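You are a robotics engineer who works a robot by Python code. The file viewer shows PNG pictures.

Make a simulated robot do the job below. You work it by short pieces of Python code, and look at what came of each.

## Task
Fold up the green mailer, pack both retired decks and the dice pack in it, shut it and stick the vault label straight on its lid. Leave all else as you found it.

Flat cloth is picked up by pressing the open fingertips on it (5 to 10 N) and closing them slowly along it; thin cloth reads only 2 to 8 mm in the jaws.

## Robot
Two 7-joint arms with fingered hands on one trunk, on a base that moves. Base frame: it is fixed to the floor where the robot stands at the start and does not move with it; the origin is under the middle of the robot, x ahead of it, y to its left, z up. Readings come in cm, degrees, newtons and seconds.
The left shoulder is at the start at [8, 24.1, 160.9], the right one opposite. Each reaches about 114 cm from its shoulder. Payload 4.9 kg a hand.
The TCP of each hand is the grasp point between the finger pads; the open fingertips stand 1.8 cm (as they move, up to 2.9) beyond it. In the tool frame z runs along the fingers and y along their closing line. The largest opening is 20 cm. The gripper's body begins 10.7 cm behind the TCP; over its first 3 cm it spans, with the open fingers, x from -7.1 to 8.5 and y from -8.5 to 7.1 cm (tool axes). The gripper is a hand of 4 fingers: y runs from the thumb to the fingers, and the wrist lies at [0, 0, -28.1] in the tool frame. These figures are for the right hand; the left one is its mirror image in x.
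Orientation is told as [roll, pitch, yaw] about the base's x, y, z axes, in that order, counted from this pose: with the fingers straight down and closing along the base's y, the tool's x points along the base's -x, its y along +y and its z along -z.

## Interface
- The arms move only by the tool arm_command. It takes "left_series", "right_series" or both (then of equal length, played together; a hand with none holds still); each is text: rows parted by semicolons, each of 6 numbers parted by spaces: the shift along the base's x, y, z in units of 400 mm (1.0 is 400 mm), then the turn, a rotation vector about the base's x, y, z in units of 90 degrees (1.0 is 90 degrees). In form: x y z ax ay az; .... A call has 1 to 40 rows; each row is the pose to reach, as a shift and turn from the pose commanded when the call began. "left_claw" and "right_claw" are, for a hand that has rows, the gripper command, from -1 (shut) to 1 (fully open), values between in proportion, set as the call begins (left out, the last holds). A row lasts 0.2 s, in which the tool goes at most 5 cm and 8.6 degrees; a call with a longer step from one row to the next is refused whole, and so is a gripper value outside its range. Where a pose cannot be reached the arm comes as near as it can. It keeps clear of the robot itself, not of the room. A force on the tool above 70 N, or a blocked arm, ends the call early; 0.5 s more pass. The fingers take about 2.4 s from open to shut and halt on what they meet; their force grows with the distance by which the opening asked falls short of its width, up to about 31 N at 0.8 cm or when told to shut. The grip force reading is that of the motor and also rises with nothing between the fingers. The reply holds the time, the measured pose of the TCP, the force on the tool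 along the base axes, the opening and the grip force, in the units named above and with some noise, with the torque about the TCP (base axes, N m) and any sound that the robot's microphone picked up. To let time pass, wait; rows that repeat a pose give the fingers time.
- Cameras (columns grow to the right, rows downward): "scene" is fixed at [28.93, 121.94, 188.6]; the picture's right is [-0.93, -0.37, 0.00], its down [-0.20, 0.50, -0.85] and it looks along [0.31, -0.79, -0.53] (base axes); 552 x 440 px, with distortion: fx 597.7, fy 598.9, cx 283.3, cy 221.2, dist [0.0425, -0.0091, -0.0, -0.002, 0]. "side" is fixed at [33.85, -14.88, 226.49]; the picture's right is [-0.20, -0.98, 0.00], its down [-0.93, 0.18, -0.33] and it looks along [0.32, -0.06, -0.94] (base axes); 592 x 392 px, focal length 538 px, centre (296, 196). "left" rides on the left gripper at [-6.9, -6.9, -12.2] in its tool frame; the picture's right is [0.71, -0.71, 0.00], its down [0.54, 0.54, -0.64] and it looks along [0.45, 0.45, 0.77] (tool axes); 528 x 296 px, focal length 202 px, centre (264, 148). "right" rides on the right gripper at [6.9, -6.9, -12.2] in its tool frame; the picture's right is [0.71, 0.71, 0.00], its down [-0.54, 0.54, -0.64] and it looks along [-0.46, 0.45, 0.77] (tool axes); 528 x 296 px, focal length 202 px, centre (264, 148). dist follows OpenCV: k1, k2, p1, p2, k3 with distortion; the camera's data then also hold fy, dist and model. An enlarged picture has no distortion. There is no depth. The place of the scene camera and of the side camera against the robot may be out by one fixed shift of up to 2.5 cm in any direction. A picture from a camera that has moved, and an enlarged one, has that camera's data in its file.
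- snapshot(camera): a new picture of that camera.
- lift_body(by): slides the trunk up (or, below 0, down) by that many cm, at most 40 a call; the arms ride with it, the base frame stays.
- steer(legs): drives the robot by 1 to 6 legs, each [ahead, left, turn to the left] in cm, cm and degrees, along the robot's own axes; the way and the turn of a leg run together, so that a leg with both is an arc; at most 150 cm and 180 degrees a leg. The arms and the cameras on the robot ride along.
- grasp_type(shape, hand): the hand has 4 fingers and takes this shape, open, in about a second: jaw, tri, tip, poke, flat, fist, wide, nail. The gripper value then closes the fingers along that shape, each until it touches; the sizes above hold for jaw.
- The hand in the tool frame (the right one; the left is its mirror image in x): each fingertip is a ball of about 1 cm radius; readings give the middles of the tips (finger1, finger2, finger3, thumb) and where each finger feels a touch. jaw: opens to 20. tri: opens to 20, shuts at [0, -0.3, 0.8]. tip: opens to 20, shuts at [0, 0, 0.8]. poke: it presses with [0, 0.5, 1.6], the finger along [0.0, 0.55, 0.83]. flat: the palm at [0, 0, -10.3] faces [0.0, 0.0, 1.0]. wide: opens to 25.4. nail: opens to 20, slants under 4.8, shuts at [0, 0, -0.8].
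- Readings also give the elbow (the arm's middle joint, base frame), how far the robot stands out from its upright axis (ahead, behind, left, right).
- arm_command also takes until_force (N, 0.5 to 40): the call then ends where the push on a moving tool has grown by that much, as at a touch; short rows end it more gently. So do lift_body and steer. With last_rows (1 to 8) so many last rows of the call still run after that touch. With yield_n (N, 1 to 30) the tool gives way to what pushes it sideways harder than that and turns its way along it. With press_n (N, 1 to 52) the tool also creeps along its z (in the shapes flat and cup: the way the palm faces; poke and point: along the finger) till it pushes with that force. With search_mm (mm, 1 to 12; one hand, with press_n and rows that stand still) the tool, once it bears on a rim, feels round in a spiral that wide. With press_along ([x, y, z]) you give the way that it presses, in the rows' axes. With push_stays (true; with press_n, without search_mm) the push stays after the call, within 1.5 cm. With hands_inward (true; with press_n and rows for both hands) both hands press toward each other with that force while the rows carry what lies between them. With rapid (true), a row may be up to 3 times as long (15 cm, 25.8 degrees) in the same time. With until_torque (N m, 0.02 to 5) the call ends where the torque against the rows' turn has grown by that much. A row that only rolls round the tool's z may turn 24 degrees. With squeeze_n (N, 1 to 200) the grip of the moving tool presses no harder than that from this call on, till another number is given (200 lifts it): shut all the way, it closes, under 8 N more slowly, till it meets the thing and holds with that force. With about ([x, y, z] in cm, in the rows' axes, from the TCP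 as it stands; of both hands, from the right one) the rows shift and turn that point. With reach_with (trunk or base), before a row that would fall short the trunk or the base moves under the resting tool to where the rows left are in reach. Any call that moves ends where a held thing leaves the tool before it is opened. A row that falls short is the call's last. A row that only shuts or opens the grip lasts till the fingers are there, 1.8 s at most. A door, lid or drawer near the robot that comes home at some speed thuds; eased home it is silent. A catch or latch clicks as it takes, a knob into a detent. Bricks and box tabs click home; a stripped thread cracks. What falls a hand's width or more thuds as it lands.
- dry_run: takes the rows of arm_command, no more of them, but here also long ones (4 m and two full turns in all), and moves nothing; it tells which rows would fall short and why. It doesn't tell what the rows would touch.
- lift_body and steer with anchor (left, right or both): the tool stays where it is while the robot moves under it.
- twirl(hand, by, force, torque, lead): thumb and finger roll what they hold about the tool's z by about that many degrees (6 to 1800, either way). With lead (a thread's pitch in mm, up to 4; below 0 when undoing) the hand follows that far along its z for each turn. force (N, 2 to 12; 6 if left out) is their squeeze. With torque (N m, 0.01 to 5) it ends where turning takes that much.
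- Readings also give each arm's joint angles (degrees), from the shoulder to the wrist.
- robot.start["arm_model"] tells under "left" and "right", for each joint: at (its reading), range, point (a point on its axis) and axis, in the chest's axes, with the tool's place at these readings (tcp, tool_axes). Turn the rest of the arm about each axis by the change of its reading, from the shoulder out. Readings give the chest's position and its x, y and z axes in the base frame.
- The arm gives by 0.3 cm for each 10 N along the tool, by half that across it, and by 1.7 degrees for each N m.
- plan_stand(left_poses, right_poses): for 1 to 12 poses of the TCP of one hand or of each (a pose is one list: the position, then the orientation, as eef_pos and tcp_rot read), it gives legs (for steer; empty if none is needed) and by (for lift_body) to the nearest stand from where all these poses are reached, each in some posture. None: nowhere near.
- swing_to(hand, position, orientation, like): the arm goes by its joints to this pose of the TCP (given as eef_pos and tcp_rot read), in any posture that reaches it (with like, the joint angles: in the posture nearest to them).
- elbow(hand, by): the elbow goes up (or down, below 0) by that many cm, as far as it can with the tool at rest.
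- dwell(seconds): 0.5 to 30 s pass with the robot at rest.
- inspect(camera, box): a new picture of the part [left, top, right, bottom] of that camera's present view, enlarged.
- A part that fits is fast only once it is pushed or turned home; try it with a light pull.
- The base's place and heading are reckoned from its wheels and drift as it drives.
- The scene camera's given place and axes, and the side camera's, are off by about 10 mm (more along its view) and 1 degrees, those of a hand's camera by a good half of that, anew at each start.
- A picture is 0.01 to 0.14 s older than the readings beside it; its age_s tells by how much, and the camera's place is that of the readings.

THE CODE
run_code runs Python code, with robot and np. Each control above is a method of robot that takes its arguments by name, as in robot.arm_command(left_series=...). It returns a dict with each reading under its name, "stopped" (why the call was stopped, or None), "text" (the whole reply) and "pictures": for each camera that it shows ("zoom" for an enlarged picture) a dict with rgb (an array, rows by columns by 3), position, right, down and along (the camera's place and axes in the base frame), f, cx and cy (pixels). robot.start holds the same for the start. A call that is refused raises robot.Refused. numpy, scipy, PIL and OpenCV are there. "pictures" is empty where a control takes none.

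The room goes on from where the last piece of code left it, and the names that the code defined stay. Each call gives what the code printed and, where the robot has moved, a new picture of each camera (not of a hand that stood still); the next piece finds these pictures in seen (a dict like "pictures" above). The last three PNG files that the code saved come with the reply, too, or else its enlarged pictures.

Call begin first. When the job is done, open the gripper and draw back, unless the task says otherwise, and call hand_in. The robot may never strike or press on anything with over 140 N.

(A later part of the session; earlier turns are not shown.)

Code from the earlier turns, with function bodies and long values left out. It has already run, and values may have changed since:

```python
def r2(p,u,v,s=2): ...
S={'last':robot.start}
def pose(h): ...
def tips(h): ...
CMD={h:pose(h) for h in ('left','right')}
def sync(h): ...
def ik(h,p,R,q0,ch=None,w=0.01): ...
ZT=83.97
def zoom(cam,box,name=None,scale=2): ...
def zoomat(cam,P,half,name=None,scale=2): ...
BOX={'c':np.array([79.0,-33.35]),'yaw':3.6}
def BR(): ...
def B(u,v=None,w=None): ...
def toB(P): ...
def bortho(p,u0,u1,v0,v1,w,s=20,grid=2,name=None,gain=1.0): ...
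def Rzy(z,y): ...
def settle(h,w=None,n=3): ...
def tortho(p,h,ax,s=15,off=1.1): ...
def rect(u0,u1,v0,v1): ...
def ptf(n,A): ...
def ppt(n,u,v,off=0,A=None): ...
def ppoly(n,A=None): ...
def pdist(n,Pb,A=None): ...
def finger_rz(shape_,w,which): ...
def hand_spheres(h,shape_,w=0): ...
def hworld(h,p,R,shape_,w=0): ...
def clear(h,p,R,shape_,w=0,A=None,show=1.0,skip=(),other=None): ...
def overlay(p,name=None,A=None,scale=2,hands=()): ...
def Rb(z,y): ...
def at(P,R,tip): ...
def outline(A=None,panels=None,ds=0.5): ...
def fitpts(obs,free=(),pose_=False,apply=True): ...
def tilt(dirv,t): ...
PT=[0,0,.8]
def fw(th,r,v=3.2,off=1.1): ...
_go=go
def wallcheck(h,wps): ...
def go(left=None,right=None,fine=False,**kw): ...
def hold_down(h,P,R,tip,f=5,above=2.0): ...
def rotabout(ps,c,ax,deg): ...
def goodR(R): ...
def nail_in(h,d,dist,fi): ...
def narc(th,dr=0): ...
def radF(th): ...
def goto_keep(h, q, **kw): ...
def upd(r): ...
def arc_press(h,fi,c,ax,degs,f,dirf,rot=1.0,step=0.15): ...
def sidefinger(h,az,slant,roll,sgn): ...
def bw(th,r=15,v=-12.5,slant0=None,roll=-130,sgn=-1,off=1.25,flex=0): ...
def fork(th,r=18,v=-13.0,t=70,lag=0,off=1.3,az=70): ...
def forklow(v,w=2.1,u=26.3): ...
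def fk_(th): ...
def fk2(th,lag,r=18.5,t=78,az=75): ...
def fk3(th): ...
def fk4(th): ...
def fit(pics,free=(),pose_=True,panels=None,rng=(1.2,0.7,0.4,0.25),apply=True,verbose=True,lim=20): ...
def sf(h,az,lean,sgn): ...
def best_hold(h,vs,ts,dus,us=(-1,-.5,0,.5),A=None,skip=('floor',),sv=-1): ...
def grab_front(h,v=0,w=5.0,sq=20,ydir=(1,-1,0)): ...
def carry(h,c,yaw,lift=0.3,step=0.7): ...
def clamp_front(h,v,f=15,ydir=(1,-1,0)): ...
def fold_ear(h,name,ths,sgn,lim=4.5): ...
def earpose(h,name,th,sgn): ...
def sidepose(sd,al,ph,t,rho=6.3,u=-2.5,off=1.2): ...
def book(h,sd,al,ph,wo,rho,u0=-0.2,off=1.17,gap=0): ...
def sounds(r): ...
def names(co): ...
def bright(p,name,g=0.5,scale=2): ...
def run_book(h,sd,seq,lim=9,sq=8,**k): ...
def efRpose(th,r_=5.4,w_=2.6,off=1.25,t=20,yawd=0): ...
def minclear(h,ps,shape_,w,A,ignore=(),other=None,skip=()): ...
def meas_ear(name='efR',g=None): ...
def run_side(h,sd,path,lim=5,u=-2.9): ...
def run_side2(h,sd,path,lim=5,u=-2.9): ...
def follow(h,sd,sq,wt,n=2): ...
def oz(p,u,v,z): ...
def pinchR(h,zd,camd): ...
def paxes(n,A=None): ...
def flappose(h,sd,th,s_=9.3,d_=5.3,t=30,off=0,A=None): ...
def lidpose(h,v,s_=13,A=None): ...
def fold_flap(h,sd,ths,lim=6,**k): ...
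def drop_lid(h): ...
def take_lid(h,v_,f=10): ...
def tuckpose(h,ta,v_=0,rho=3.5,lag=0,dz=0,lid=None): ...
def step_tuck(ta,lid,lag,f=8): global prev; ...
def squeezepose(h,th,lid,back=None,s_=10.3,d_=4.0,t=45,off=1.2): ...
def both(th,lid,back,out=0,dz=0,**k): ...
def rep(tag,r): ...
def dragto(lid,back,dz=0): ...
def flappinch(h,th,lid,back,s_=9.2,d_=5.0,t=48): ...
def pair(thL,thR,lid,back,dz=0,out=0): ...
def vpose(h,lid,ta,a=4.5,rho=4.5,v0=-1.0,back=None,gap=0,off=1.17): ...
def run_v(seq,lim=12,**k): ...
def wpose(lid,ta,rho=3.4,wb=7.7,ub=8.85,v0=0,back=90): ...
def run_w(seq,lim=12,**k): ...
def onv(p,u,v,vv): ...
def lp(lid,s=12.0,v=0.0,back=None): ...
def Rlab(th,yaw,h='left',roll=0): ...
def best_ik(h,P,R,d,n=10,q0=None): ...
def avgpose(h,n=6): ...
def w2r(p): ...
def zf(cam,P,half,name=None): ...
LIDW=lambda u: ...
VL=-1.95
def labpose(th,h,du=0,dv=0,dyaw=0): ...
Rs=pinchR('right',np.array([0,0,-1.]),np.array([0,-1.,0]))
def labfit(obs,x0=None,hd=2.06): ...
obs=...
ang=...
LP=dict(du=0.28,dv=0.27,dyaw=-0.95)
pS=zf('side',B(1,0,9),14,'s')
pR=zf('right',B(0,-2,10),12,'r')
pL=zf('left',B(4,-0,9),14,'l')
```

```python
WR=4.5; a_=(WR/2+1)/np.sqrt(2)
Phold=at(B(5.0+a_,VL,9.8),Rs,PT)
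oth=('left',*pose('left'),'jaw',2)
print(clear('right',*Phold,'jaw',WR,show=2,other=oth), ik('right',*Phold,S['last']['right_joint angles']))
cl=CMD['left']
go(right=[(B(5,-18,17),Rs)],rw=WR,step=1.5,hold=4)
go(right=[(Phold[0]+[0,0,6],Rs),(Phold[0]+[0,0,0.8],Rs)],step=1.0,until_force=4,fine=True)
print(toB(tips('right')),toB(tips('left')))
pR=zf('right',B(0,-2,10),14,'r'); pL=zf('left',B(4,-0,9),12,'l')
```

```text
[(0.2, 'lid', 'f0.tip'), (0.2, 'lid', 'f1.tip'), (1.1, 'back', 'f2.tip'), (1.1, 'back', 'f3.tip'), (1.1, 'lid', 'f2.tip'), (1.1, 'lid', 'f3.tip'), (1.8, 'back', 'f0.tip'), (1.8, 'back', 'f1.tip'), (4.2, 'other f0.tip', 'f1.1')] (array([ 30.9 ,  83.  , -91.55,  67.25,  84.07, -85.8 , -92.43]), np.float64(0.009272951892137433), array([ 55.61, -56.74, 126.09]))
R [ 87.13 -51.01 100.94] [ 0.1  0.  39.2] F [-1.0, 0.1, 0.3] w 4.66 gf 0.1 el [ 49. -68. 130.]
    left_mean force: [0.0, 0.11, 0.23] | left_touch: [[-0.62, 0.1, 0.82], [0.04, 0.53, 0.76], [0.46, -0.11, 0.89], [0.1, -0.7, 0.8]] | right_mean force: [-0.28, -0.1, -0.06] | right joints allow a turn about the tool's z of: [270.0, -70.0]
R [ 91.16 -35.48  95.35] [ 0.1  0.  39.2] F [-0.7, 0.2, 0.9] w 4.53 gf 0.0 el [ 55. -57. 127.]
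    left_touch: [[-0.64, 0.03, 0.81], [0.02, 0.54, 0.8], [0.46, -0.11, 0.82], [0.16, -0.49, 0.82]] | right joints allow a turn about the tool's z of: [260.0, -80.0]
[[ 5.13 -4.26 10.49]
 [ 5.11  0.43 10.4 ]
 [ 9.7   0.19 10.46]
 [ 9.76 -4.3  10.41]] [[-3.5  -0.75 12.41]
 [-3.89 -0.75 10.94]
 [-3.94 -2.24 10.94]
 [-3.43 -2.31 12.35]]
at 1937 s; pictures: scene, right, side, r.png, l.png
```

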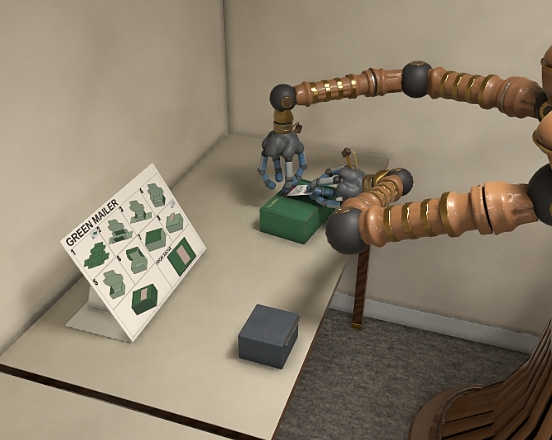

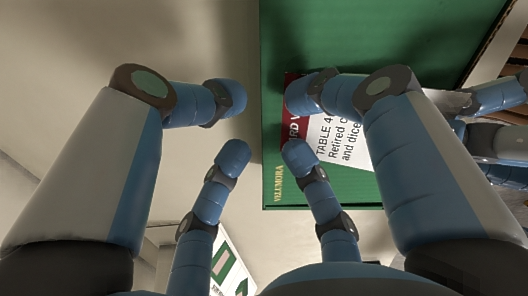

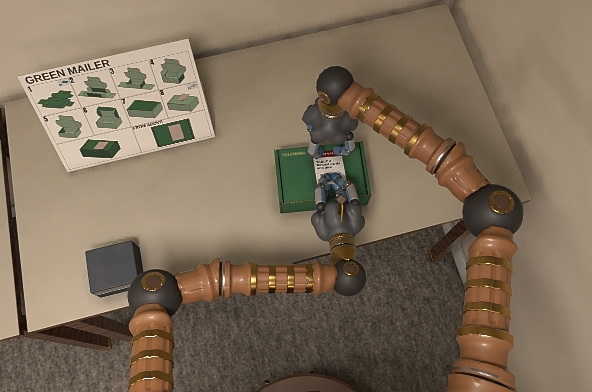

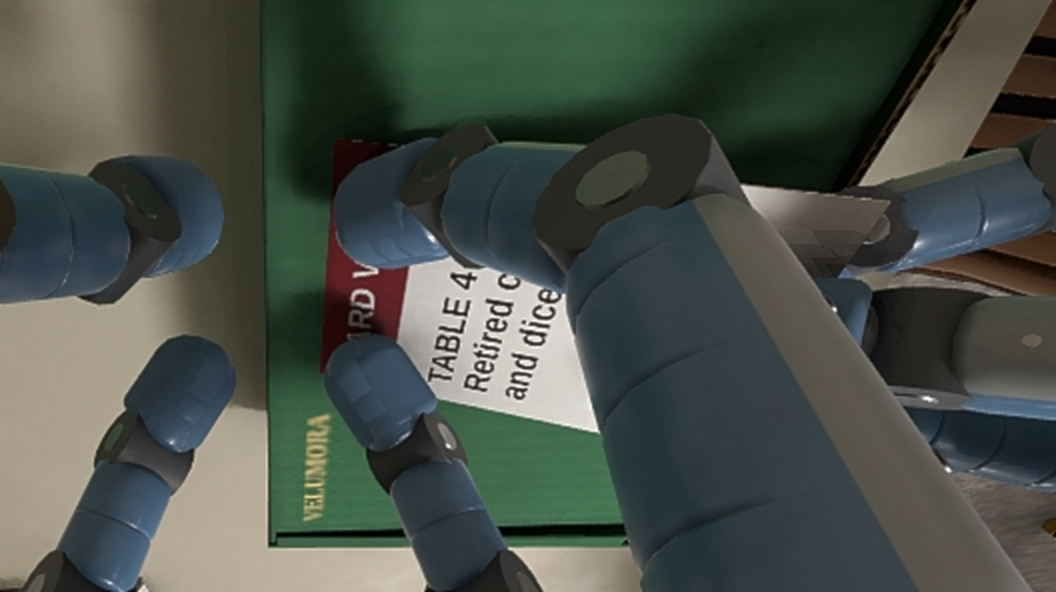

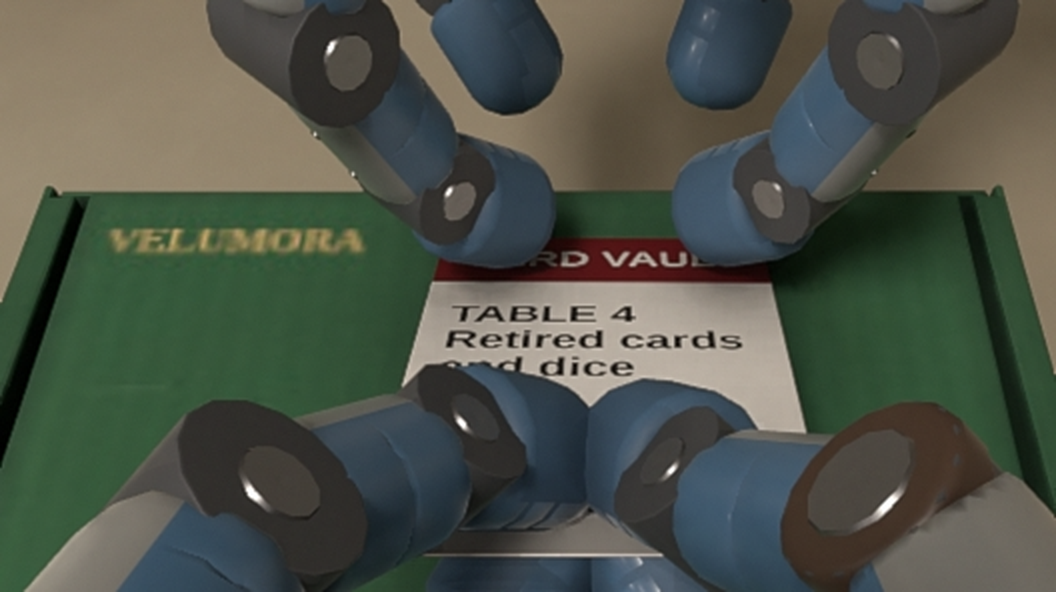

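```python
r=go(right=[(Phold[0]+[0,0,0.3],Rs)],step=0.1,until_force=2.5,hold=2)
sync('right')
r=go(right=[(None,None)],hold=14,press_n=3,push_stays=True)
print(toB(tips('right')), r['right_mean force'], r['left_mean force'], r.get('right_touch'))
pL=zf('left',B(4,-0,9),12,'l'); zf('scene',B(0,-2,10),12,'sc')
```

```text
R [ 91.06 -35.45  94.97] [-0.1  0.1 39.2] F [1.0, -0.6, -0.6] w 4.53 gf 0.0 el [ 56. -57. 127.]
    left_mean force: [-0.05, -0.19, -0.09] | left_touch: [[-0.57, 0.08, 0.82], [0.0, 0.47, 0.73], [0.47, -0.08, 0.8], [0.24, -0.53, 0.76]] | right_mean force: [0.0, -0.27, 0.14] | right joints allow a turn about the tool's z of: [260.0, -80.0]
R [ 90.95 -35.43  94.65] [ 0.   0.1 39.1] F [1.1, -0.1, 3.7] w 4.49 gf 0.1 el [ 55. -57. 127.]
    left_mean force: [-0.2, -0.18, -0.19] | left_touch: [[-0.57, 0.06, 0.75], [0.05, 0.43, 0.77], [0.55, -0.13, 0.8], [0.15, -0.55, 0.86]] | right_mean force: [0.32, 0.08, 2.79] | right_still pressing with: 3 | right_touch: [[2.98, 0.6, 1.94], [0.6, 2.98, 1.95], -, -] | right joints allow a turn about the tool's z of: [260.0, -80.0]
[[ 4.96 -4.25  9.93]
 [ 5.    0.27  9.87]
 [ 9.53  0.19  9.9 ]
 [ 9.58 -4.3   9.84]] [0.32, 0.08, 2.79] [-0.2, -0.18, -0.19] [[2.98, 0.6, 1.94], [0.6, 2.98, 1.95], None, None]
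at 1942 s; pictures: scene, right, side, l.png, sc.png
```

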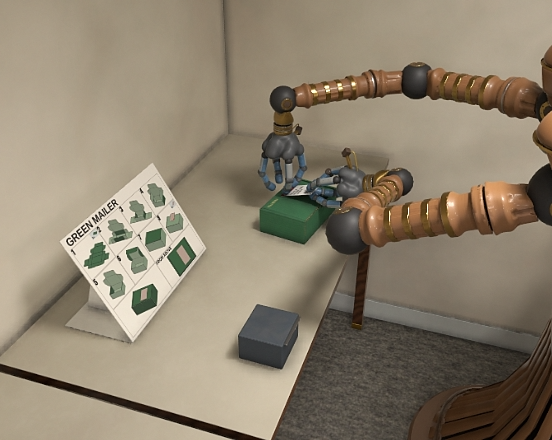

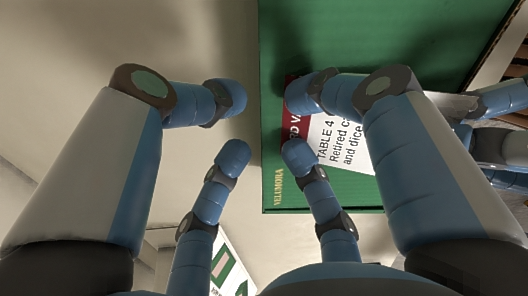

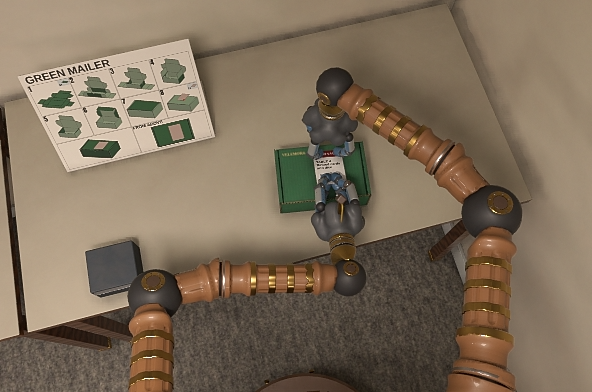

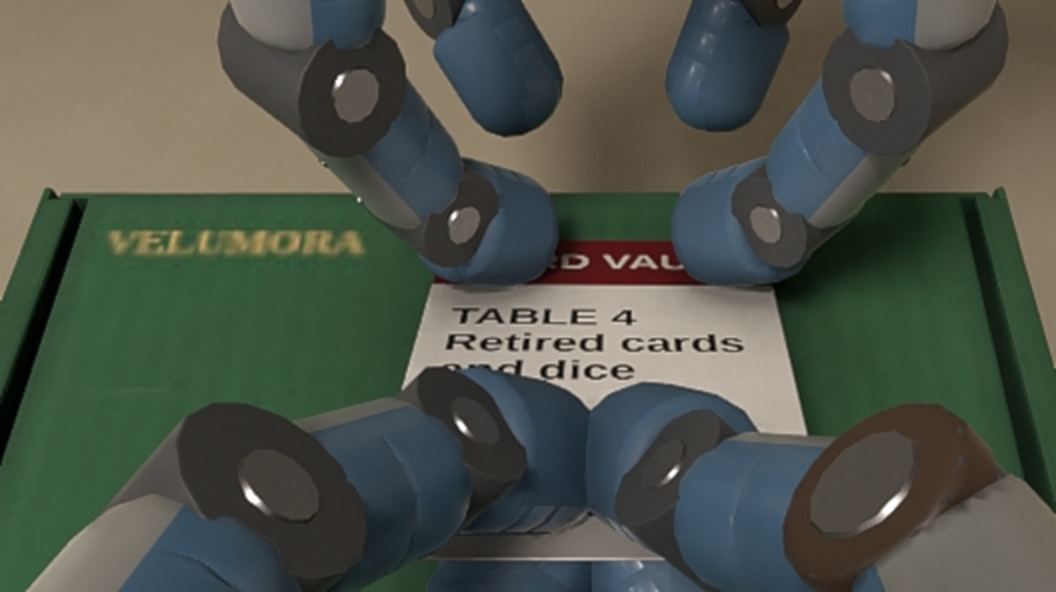

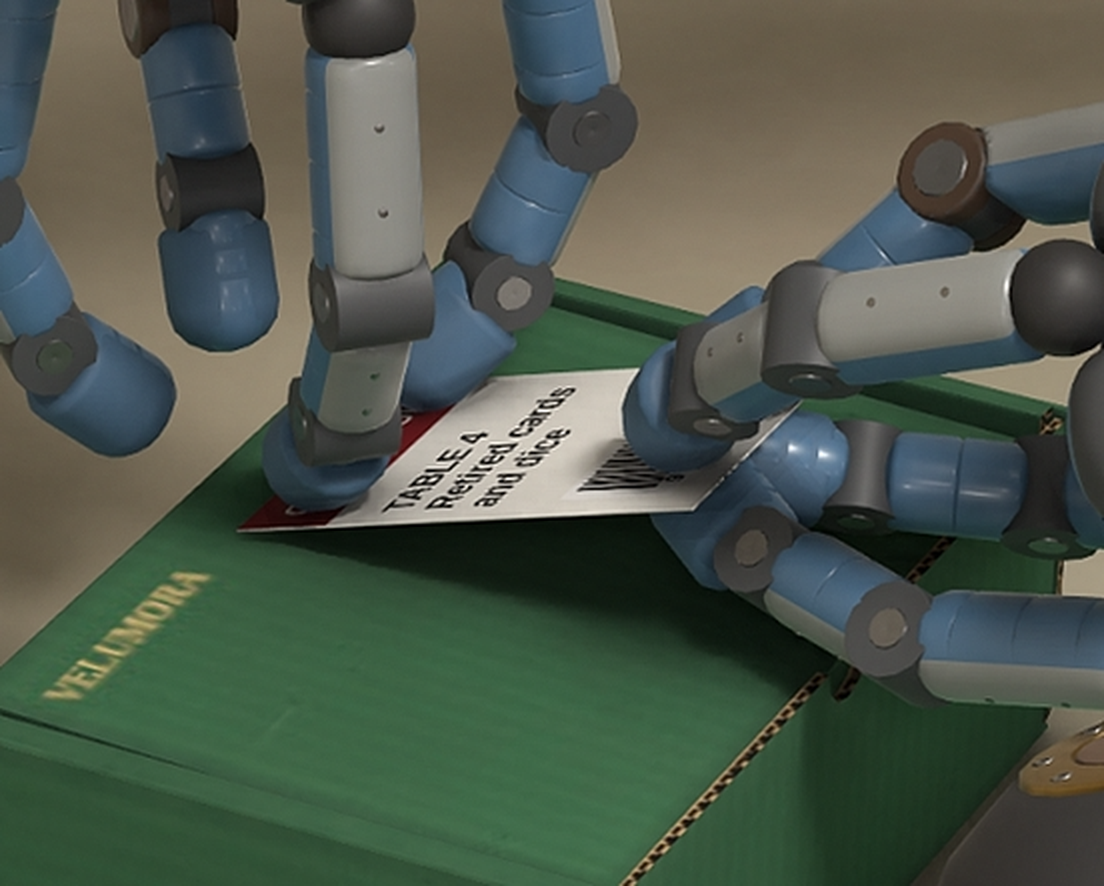

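```python
def Lp(u,w,th): return at(B(u,-1.5,w),Rlab(th,BOX['yaw']-0.95),PT)
path=[(-3.75,11.75,21),(-4.3,11.6,24),(-5.0,11.3,27),(-5.8,11.1,28),(-6.6,11.0,28),(-7.4,11.0,28),(-8.5,11.2,28)]
for q in path: print(q,clear('left',*Lp(*q),'jaw',1.4,show=1.0)[:2])
r=_go(left=[(None,None)],lw=1.4,hold=5)
pL=zf('left',B(3,-0,9),12,'l'); zf('scene',B(0,-2,10),12,'sc')
```

```text
(-3.75, 11.75, 21) [(0.5, 'front', 'f2.1'), (0.6, 'front', 'f1.1')]
(-4.3, 11.6, 24) [(0.6, 'front', 'f1.1'), (0.6, 'front', 'f2.1')]
(-5.0, 11.3, 27) [(0.5, 'front', 'f1.2'), (0.5, 'front', 'f2.2')]
(-5.8, 11.1, 28) [(0.4, 'front', 'f1.2'), (0.4, 'front', 'f2.2')]
(-6.6, 11.0, 28) [(0.3, 'front', 'f1.2'), (0.3, 'front', 'f2.2')]
(-7.4, 11.0, 28) [(0.4, 'front', 'f1.tip'), (0.4, 'front', 'f2.tip')]
(-8.5, 11.2, 28) []
L [ 79.4  -33.76  95.84] [-62.6 -41.5  64.1] F [0.2, 1.0, -0.2] w 1.52 gf 0.0 el [ 56.  10. 112.]
    left_mean force: [-0.39, 0.14, -0.02] | right_mean force: [0.52, -0.19, 2.98] | right_still pressing with: 3 | right_touch: [[3.07, 0.53, 1.89], [0.6, 2.98, 1.94], -, -] | left joints allow a turn about the tool's z of: [90.0, -350.0]
at 1945 s; pictures: scene, left, side, l.png, sc.png
```

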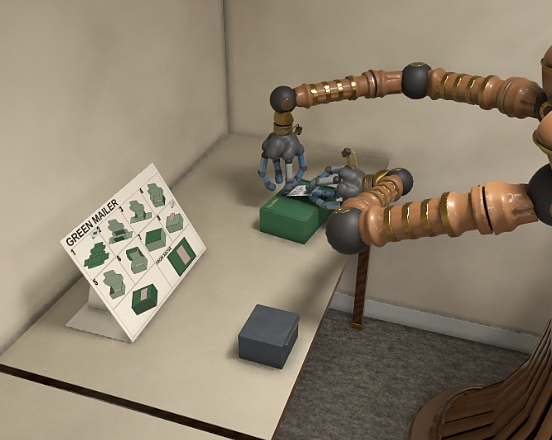

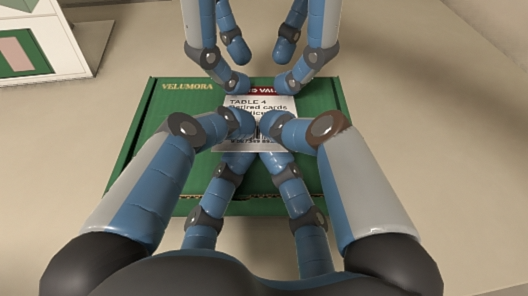

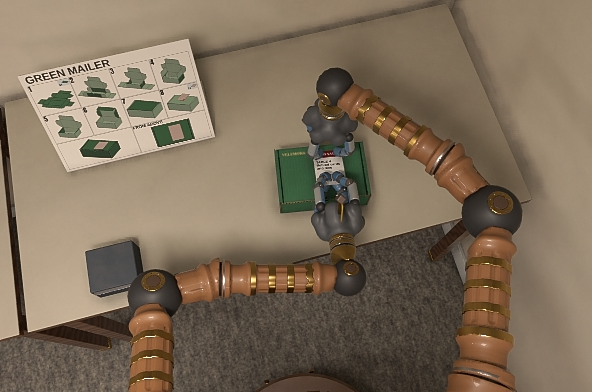

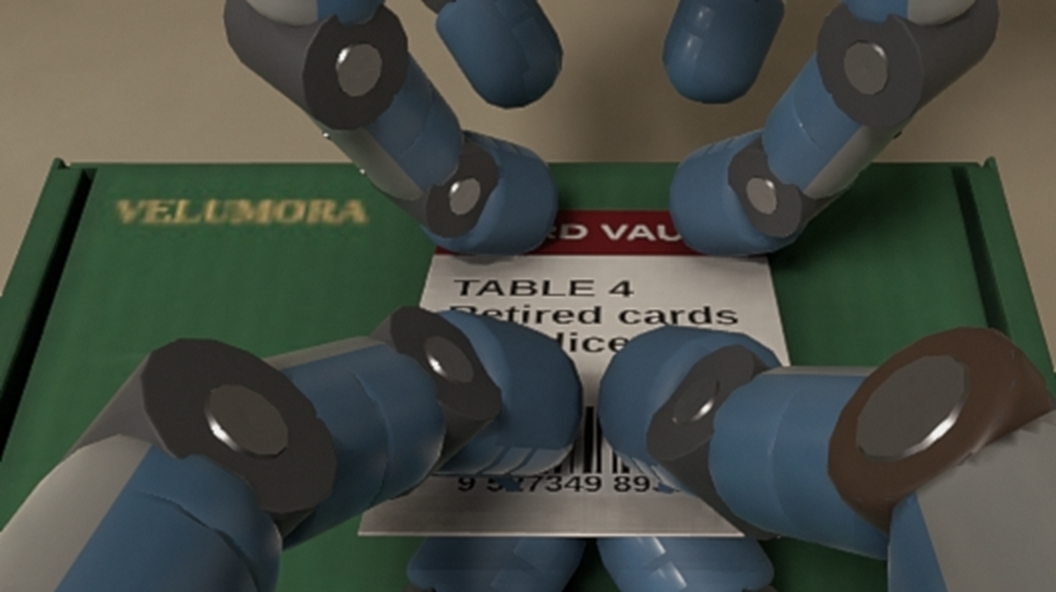

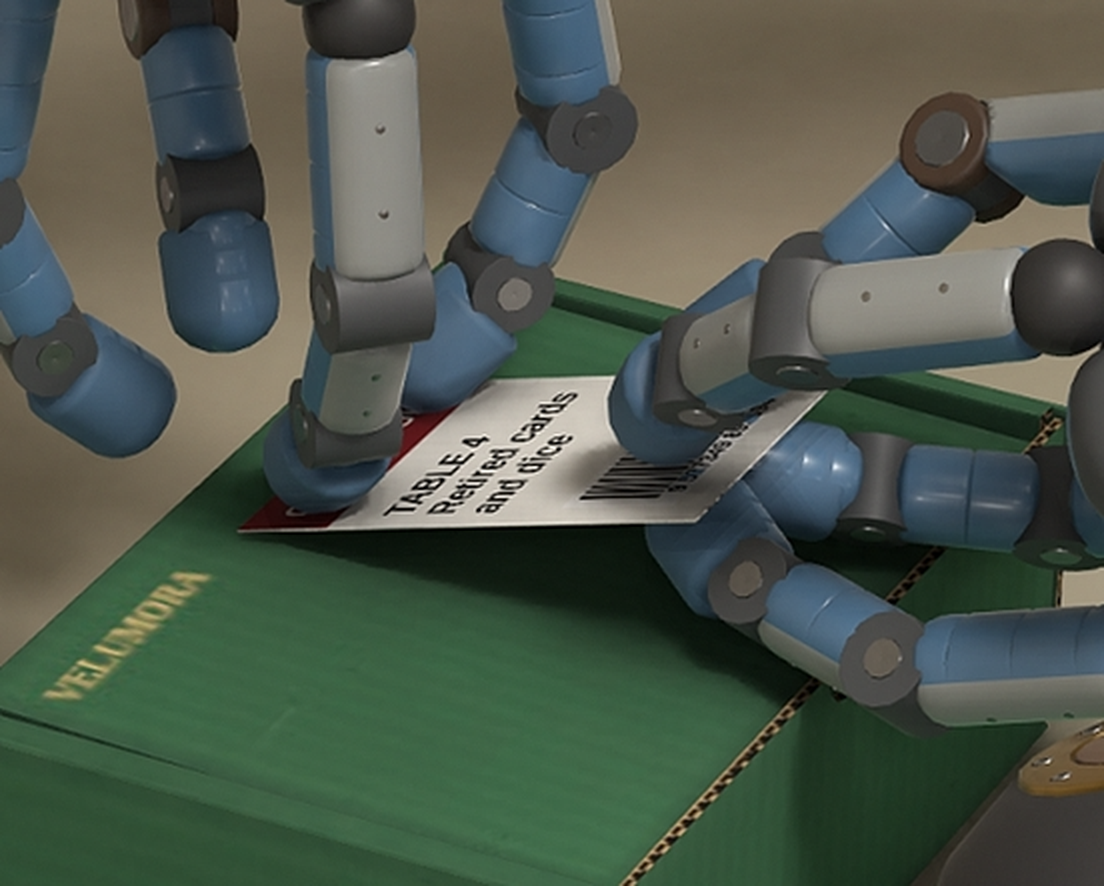

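```python
for q in path[:4]:
    r=_go(left=[Lp(*q)],step=0.12,astep=0.7,hold=2,quiet=True)
    print(q,r['left_mean force'],r['right_mean force'],r.get('left_touch'),toB(tips('right'))[:2,2],sounds(r))
    if r.get('stopped'): break
pL=zf('left',B(1,-0,9),13,'l'); zf('scene',B(0,-2,10),12,'sc')
```

```text
(-3.75, 11.75, 21) [0.06, 0.27, -0.61] [0.1, -0.26, 3.97] None [9.95 9.87] []
(-4.3, 11.6, 24) [0.06, 0.16, -0.19] [0.23, -0.29, 2.36] None [10.1 10.1] []
(-5.0, 11.3, 27) [-0.15, 0.14, -0.21] [0.6, 0.21, 1.45] None [9.83 9.84] []
(-5.8, 11.1, 28) [-0.37, -0.04, -0.17] [0.24, -0.16, 2.23] None [9.76 9.75] []
at 1952 s; pictures: scene, left, side, l.png, sc.png
```

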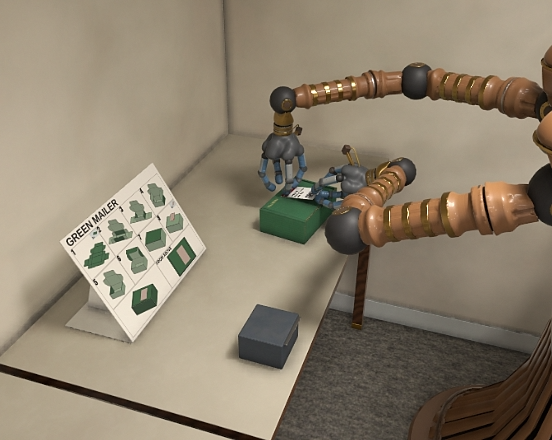

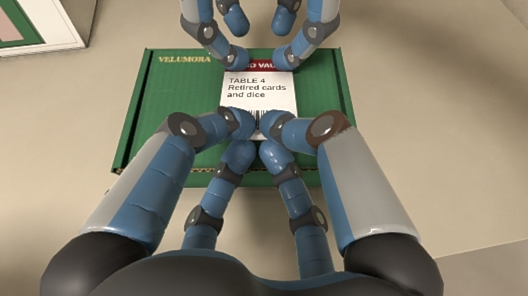

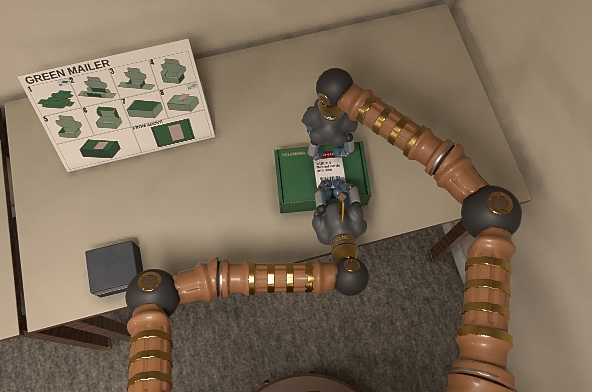

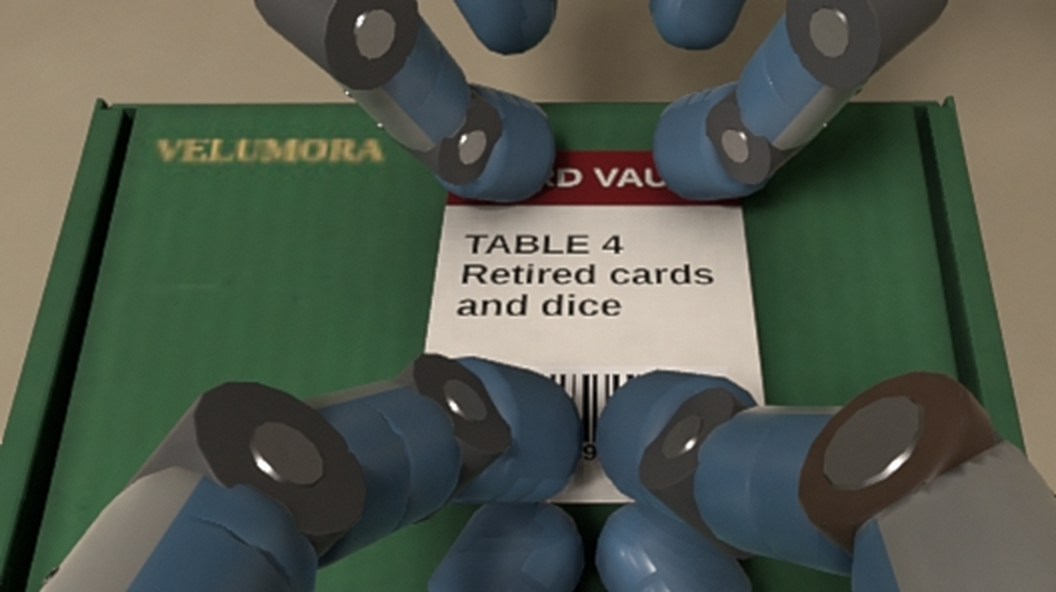

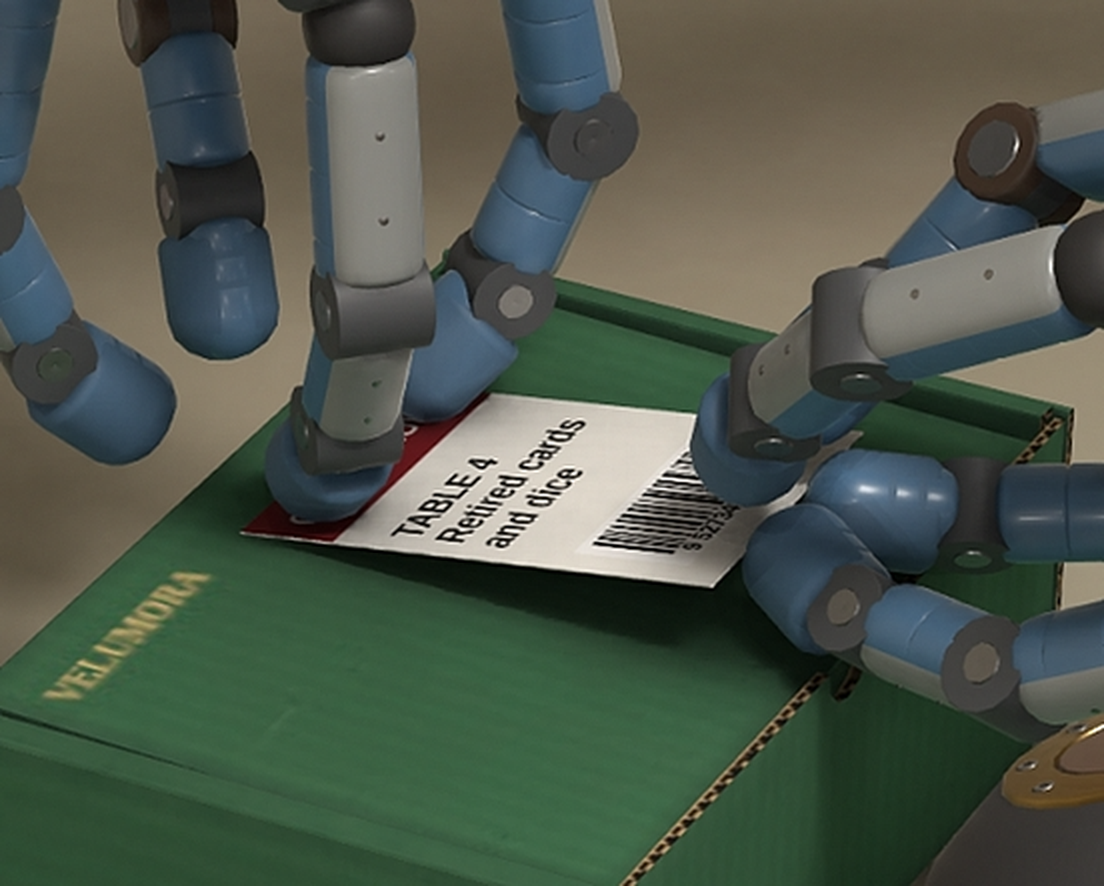

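```python
def onplane(p,uv,w0,th):
    o,d=r2(p,*uv); o=toB(o); d=BR().T@d; n=np.array([np.sin(np.radians(th)),0,np.cos(np.radians(th))]); P0=np.array([5.7,0,w0])
    return o+d*((P0-o)@n)/(d@n)
c=np.array([toB(oz(pL,*q,ZT+8.5)) for q in [(100,98),(950,98),(136,108),(915,108)]]); print(c)
l=np.array([onplane(pL,q,8.52,10) for q in [(447,205),(426,352),(742,207),(764,405)]]); print(l)
y1=np.degrees(np.arctan2(l[0,1]-l[1,1],l[0,0]-l[1,0])); y2=np.degrees(np.arctan2(l[2,1]-l[3,1],l[2,0]-l[3,0])); yb=ang(c[0],c[1])
print(y1,y2,yb)
if abs((y1+y2)/2-yb)<1.5:
    for q in path[4:]:
        r=_go(left=[Lp(*q)],step=0.1,astep=0.7,hold=2,quiet=True)
        print(q,r['left_mean force'],r['right_mean force'],r.get('left_touch'),toB(tips('right'))[:2,2],sounds(r))
        if r.get('stopped'): break
pL=zf('left',B(0,-0,9),13,'l'); zf('scene',B(0,-2,10),12,'sc')
```

```text
[[  8.09  12.1    8.5 ]
 [  8.07 -11.65   8.5 ]
 [  7.72  11.04   8.5 ]
 [  7.7  -10.6    8.5 ]]
[[ 4.03  2.24  8.81]
 [-1.02  2.3   9.7 ]
 [ 3.92 -5.43  8.83]
 [-2.63 -5.32  9.99]]
-0.7027988570258236 -1.0314854231166972 -0.040087342043619974
(-6.6, 11.0, 28) [0.18, 0.27, -0.03] [-0.25, 0.57, 2.94] None [9.57 9.5 ] []
(-7.4, 11.0, 28) [0.18, 0.17, 0.09] [-1.33, -0.34, 3.9] None [9.54 9.46] []
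(-8.5, 11.2, 28) [0.03, 0.02, -0.31] [-0.39, 0.09, 2.9] None [9.41 9.41] []
at 1960 s; pictures: scene, left, side, l.png, sc.png
```

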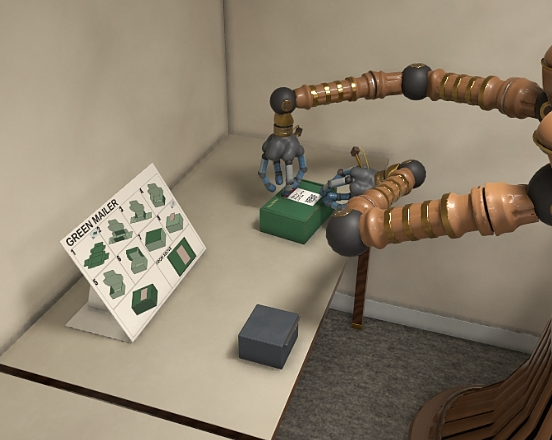

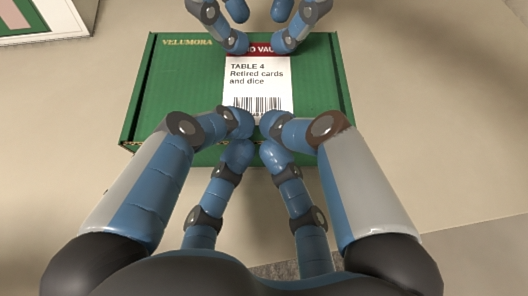

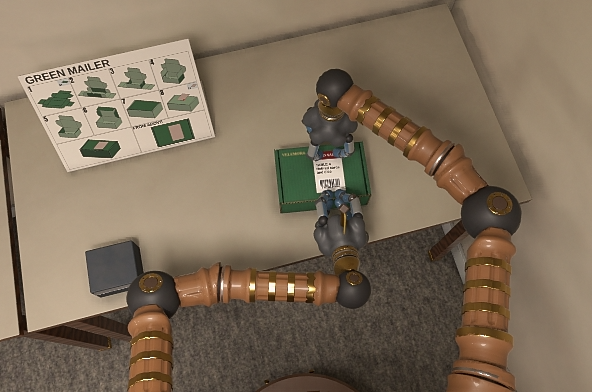

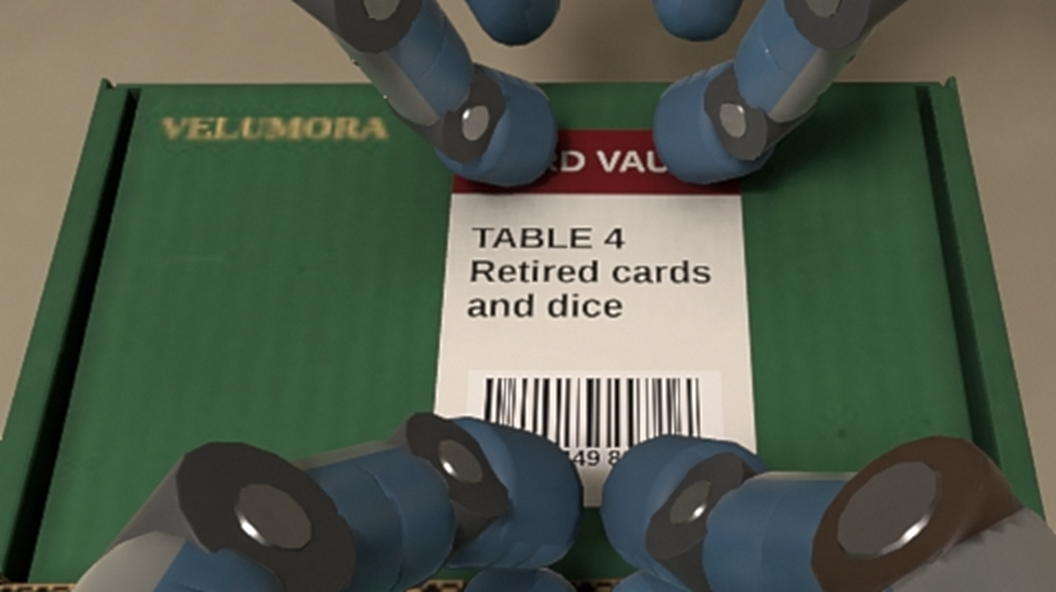

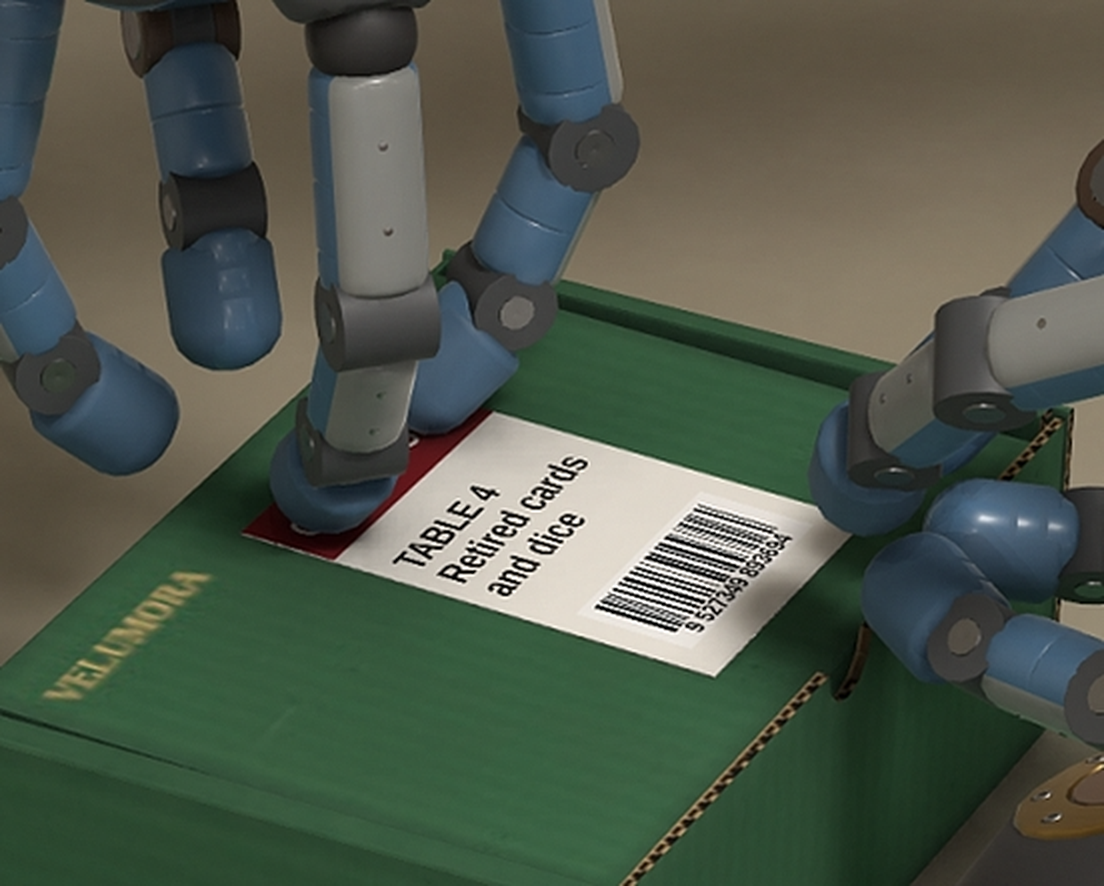

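```python
_go(left=[Lp(-12,14,28),Lp(-16,20,28)],step=1.0,quiet=True)
sync('right'); P,R=pose('right')
go(right=[(P+[0,0,1.0],R)],step=0.15)
go(right=[(B(4,-8,18),Rs),(B(2,-18,20),Rs)],step=1.5)
sync('left')
go(left=[(None,None)],lw=14,hold=8)
pS=zf('side',B(0,0,8.5),15,'s'); pL=zf('left',B(0,0,8.5),15,'l')
```

```text
R [ 91.01 -35.24  95.25] [ 0.   0.  39.2] F [1.3, 0.1, -0.2] w 4.46 gf 0.1 el [ 55. -57. 127.]
    right joints allow a turn about the tool's z of: [260.0, -80.0]
R [ 84.1  -50.94 104.02] [ 0.1 -0.1 39.2] F [0.0, 0.0, 0.1] w 4.46 gf 0.0 el [ 47. -70. 131.]
    right joints allow a turn about the tool's z of: [270.0, -70.0]
L [ 67.27 -32.66 104.41] [-52.8 -38.5  57.8] F [-0.6, 0.5, 0.4] w 14.05 gf 0.1 el [ 57.   9. 114.]
    left_mean force: [0.04, 0.01, -0.19] | right_mean force: [0.12, 0.03, -0.02] | left joints allow a turn about the tool's z of: [100.0, -360.0]
at 1971 s; pictures: scene, right, left, side, s.png, l.png
```

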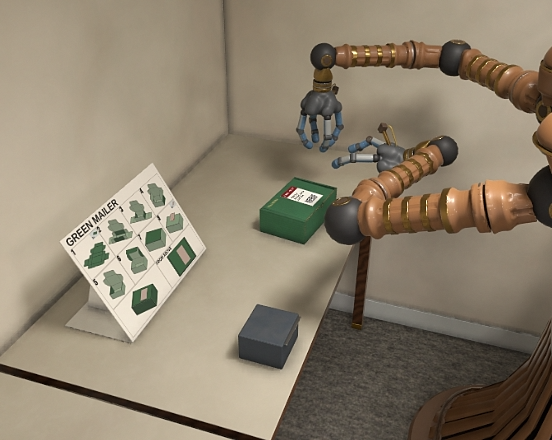

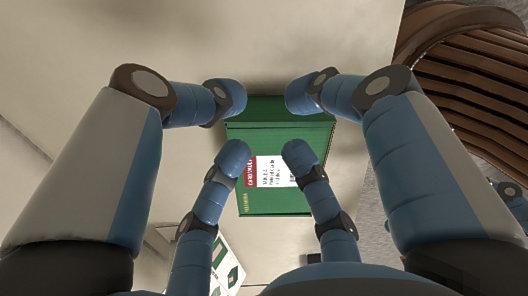

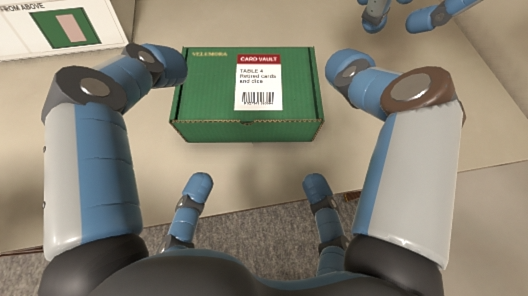

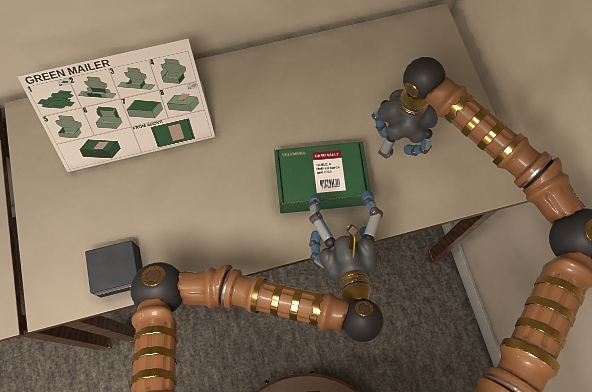

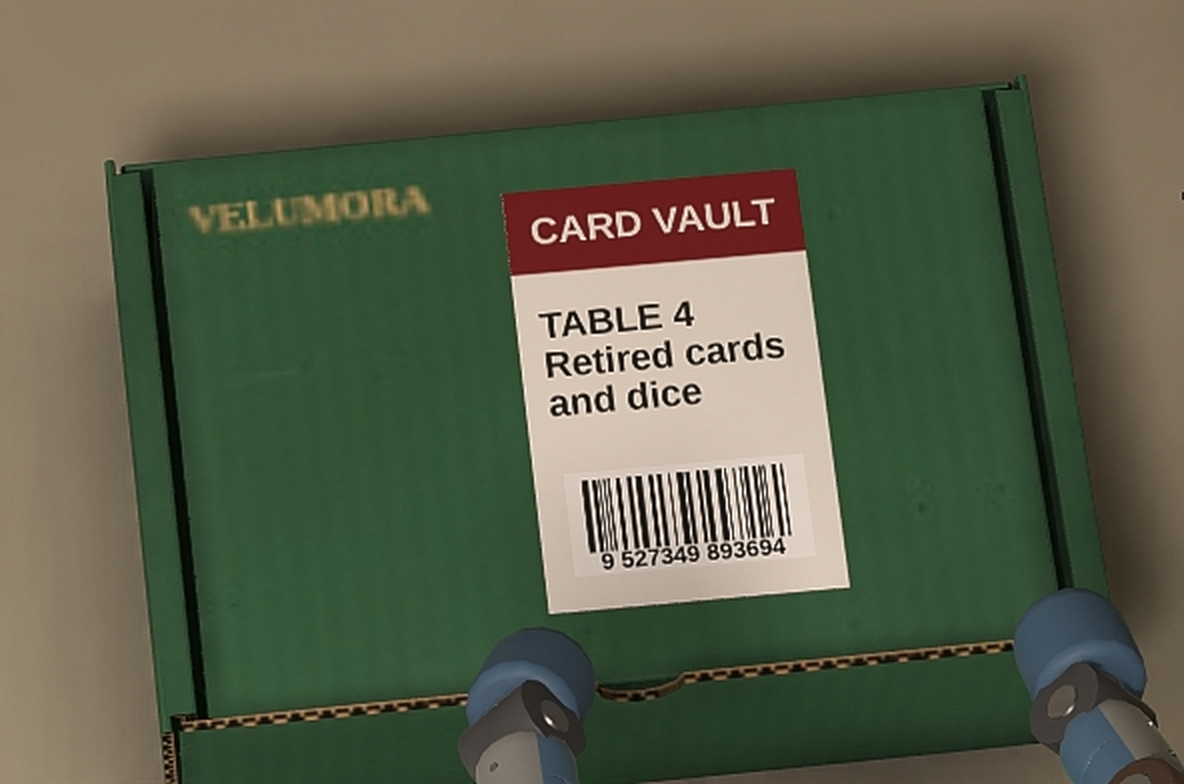

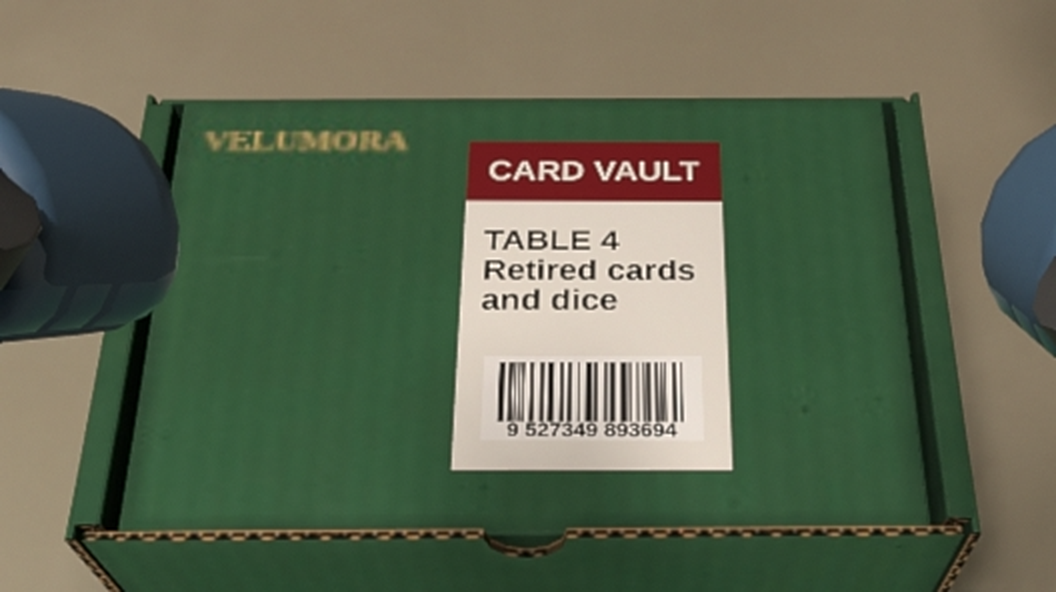

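```python
for p,box,lab_ in ((pS,[(109,160),(1023,75),(154,169),(982,91)],[(502,194),(795,168),(850,587),(550,614)]),(pL,[(150,95),(916,93),(184,104),(882,102)],[(470,142),(720,142),(733,470),(451,470)])):
    c=np.array([toB(oz(p,*q,ZT+8.5)) for q in box]); l=np.array([toB(oz(p,*q,ZT+w)) for q,w in zip(lab_,(8.47,8.47,8.2,8.2))])
    yb=ang(c[0],c[1]); d=(l[0]+l[1]-l[2]-l[3])/2
    print(l[:,:2].round(2).tolist(),'size',np.linalg.norm(d).round(2),np.linalg.norm(l[0]-l[1]).round(2),np.linalg.norm(l[2]-l[3]).round(2),'yaw',(np.degrees(np.arctan2(d[1],d[0]))-yb).round(2),(ang(l[0],l[1])-yb).round(2),(ang(l[3],l[2])-yb).round(2),'centre',(l.mean(0)[0]-c[:2,0].mean()+7.8).round(2),(l.mean(0)[1]-c[:,1].mean()).round(2))
```

```text
[[5.78, 1.82], [5.71, -5.8], [-5.77, -5.67], [-5.69, 1.94]] size 11.48 7.62 7.62 yaw -0.4 -0.29 -0.38 centre 0.06 -1.81
[[5.95, 1.98], [5.93, -5.64], [-5.49, -5.49], [-5.42, 2.17]] size 11.4 7.61 7.66 yaw -0.94 -0.25 -0.57 centre 0.18 -1.76
at 1971 s; pictures: none, as the robot has not moved
```

```python
def press_at(u,v,F=10,hold=12,R=None):
    R=Rs if R is None else R
    w=LIDW(u)+1.9
    go(right=[(B(u,v,w+1.5),R)],step=1.0,quiet=True)
    go(right=[(B(u,v,w+0.25),R)],step=0.25,until_force=4,quiet=True); sync('right')
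    r=go(right=[(None,None)],hold=hold,press_n=F,quiet=True)
    print('press',u,v,toB(pose('right')[0]),r['right_mean force'],[int(bool(t)) for t in (r.get('right_touch') or [])],sounds(r))
    sync('right'); P,_=pose('right')
    go(right=[(P+[0,0,1.6],R)],step=0.4,quiet=True)
go(right=[(B(0,-1.8,17),Rs)],rw=5.8,step=1.5,hold=2)
press_at(0,-1.8,10,14)
pL=zf('left',B(0,0,8.5),15,'l0')
press_at(2.3,-1.8,10,14)
press_at(-2.2,-1.8,10,14)
pL=zf('left',B(0,0,8.5),15,'l')
```

```text
R [ 83.7  -34.43 100.87] [ 0.1  0.  39.2] F [-0.3, 0.7, -0.5] w 5.62 gf 0.1 el [ 53. -62. 130.]
    left_mean force: [-0.1, -0.15, 0.47] | right_mean force: [-0.14, 0.55, -0.56] | right joints allow a turn about the tool's z of: [250.0, -90.0]
press 0 -1.8 [ 0.05 -1.68 10.21] [-1.44, 0.39, 9.13] [0, 0, 1, 1] []
press 2.3 -1.8 [ 2.16 -1.7  10.23] [0.35, 0.2, 9.51] [0, 0, 1, 1] []
press -2.2 -1.8 [-2.12 -1.95 10.14] [-0.31, -0.63, 9.15] [0, 0, 1, 1] []
at 1997 s; pictures: scene, right, side, l0.png, l.png
```

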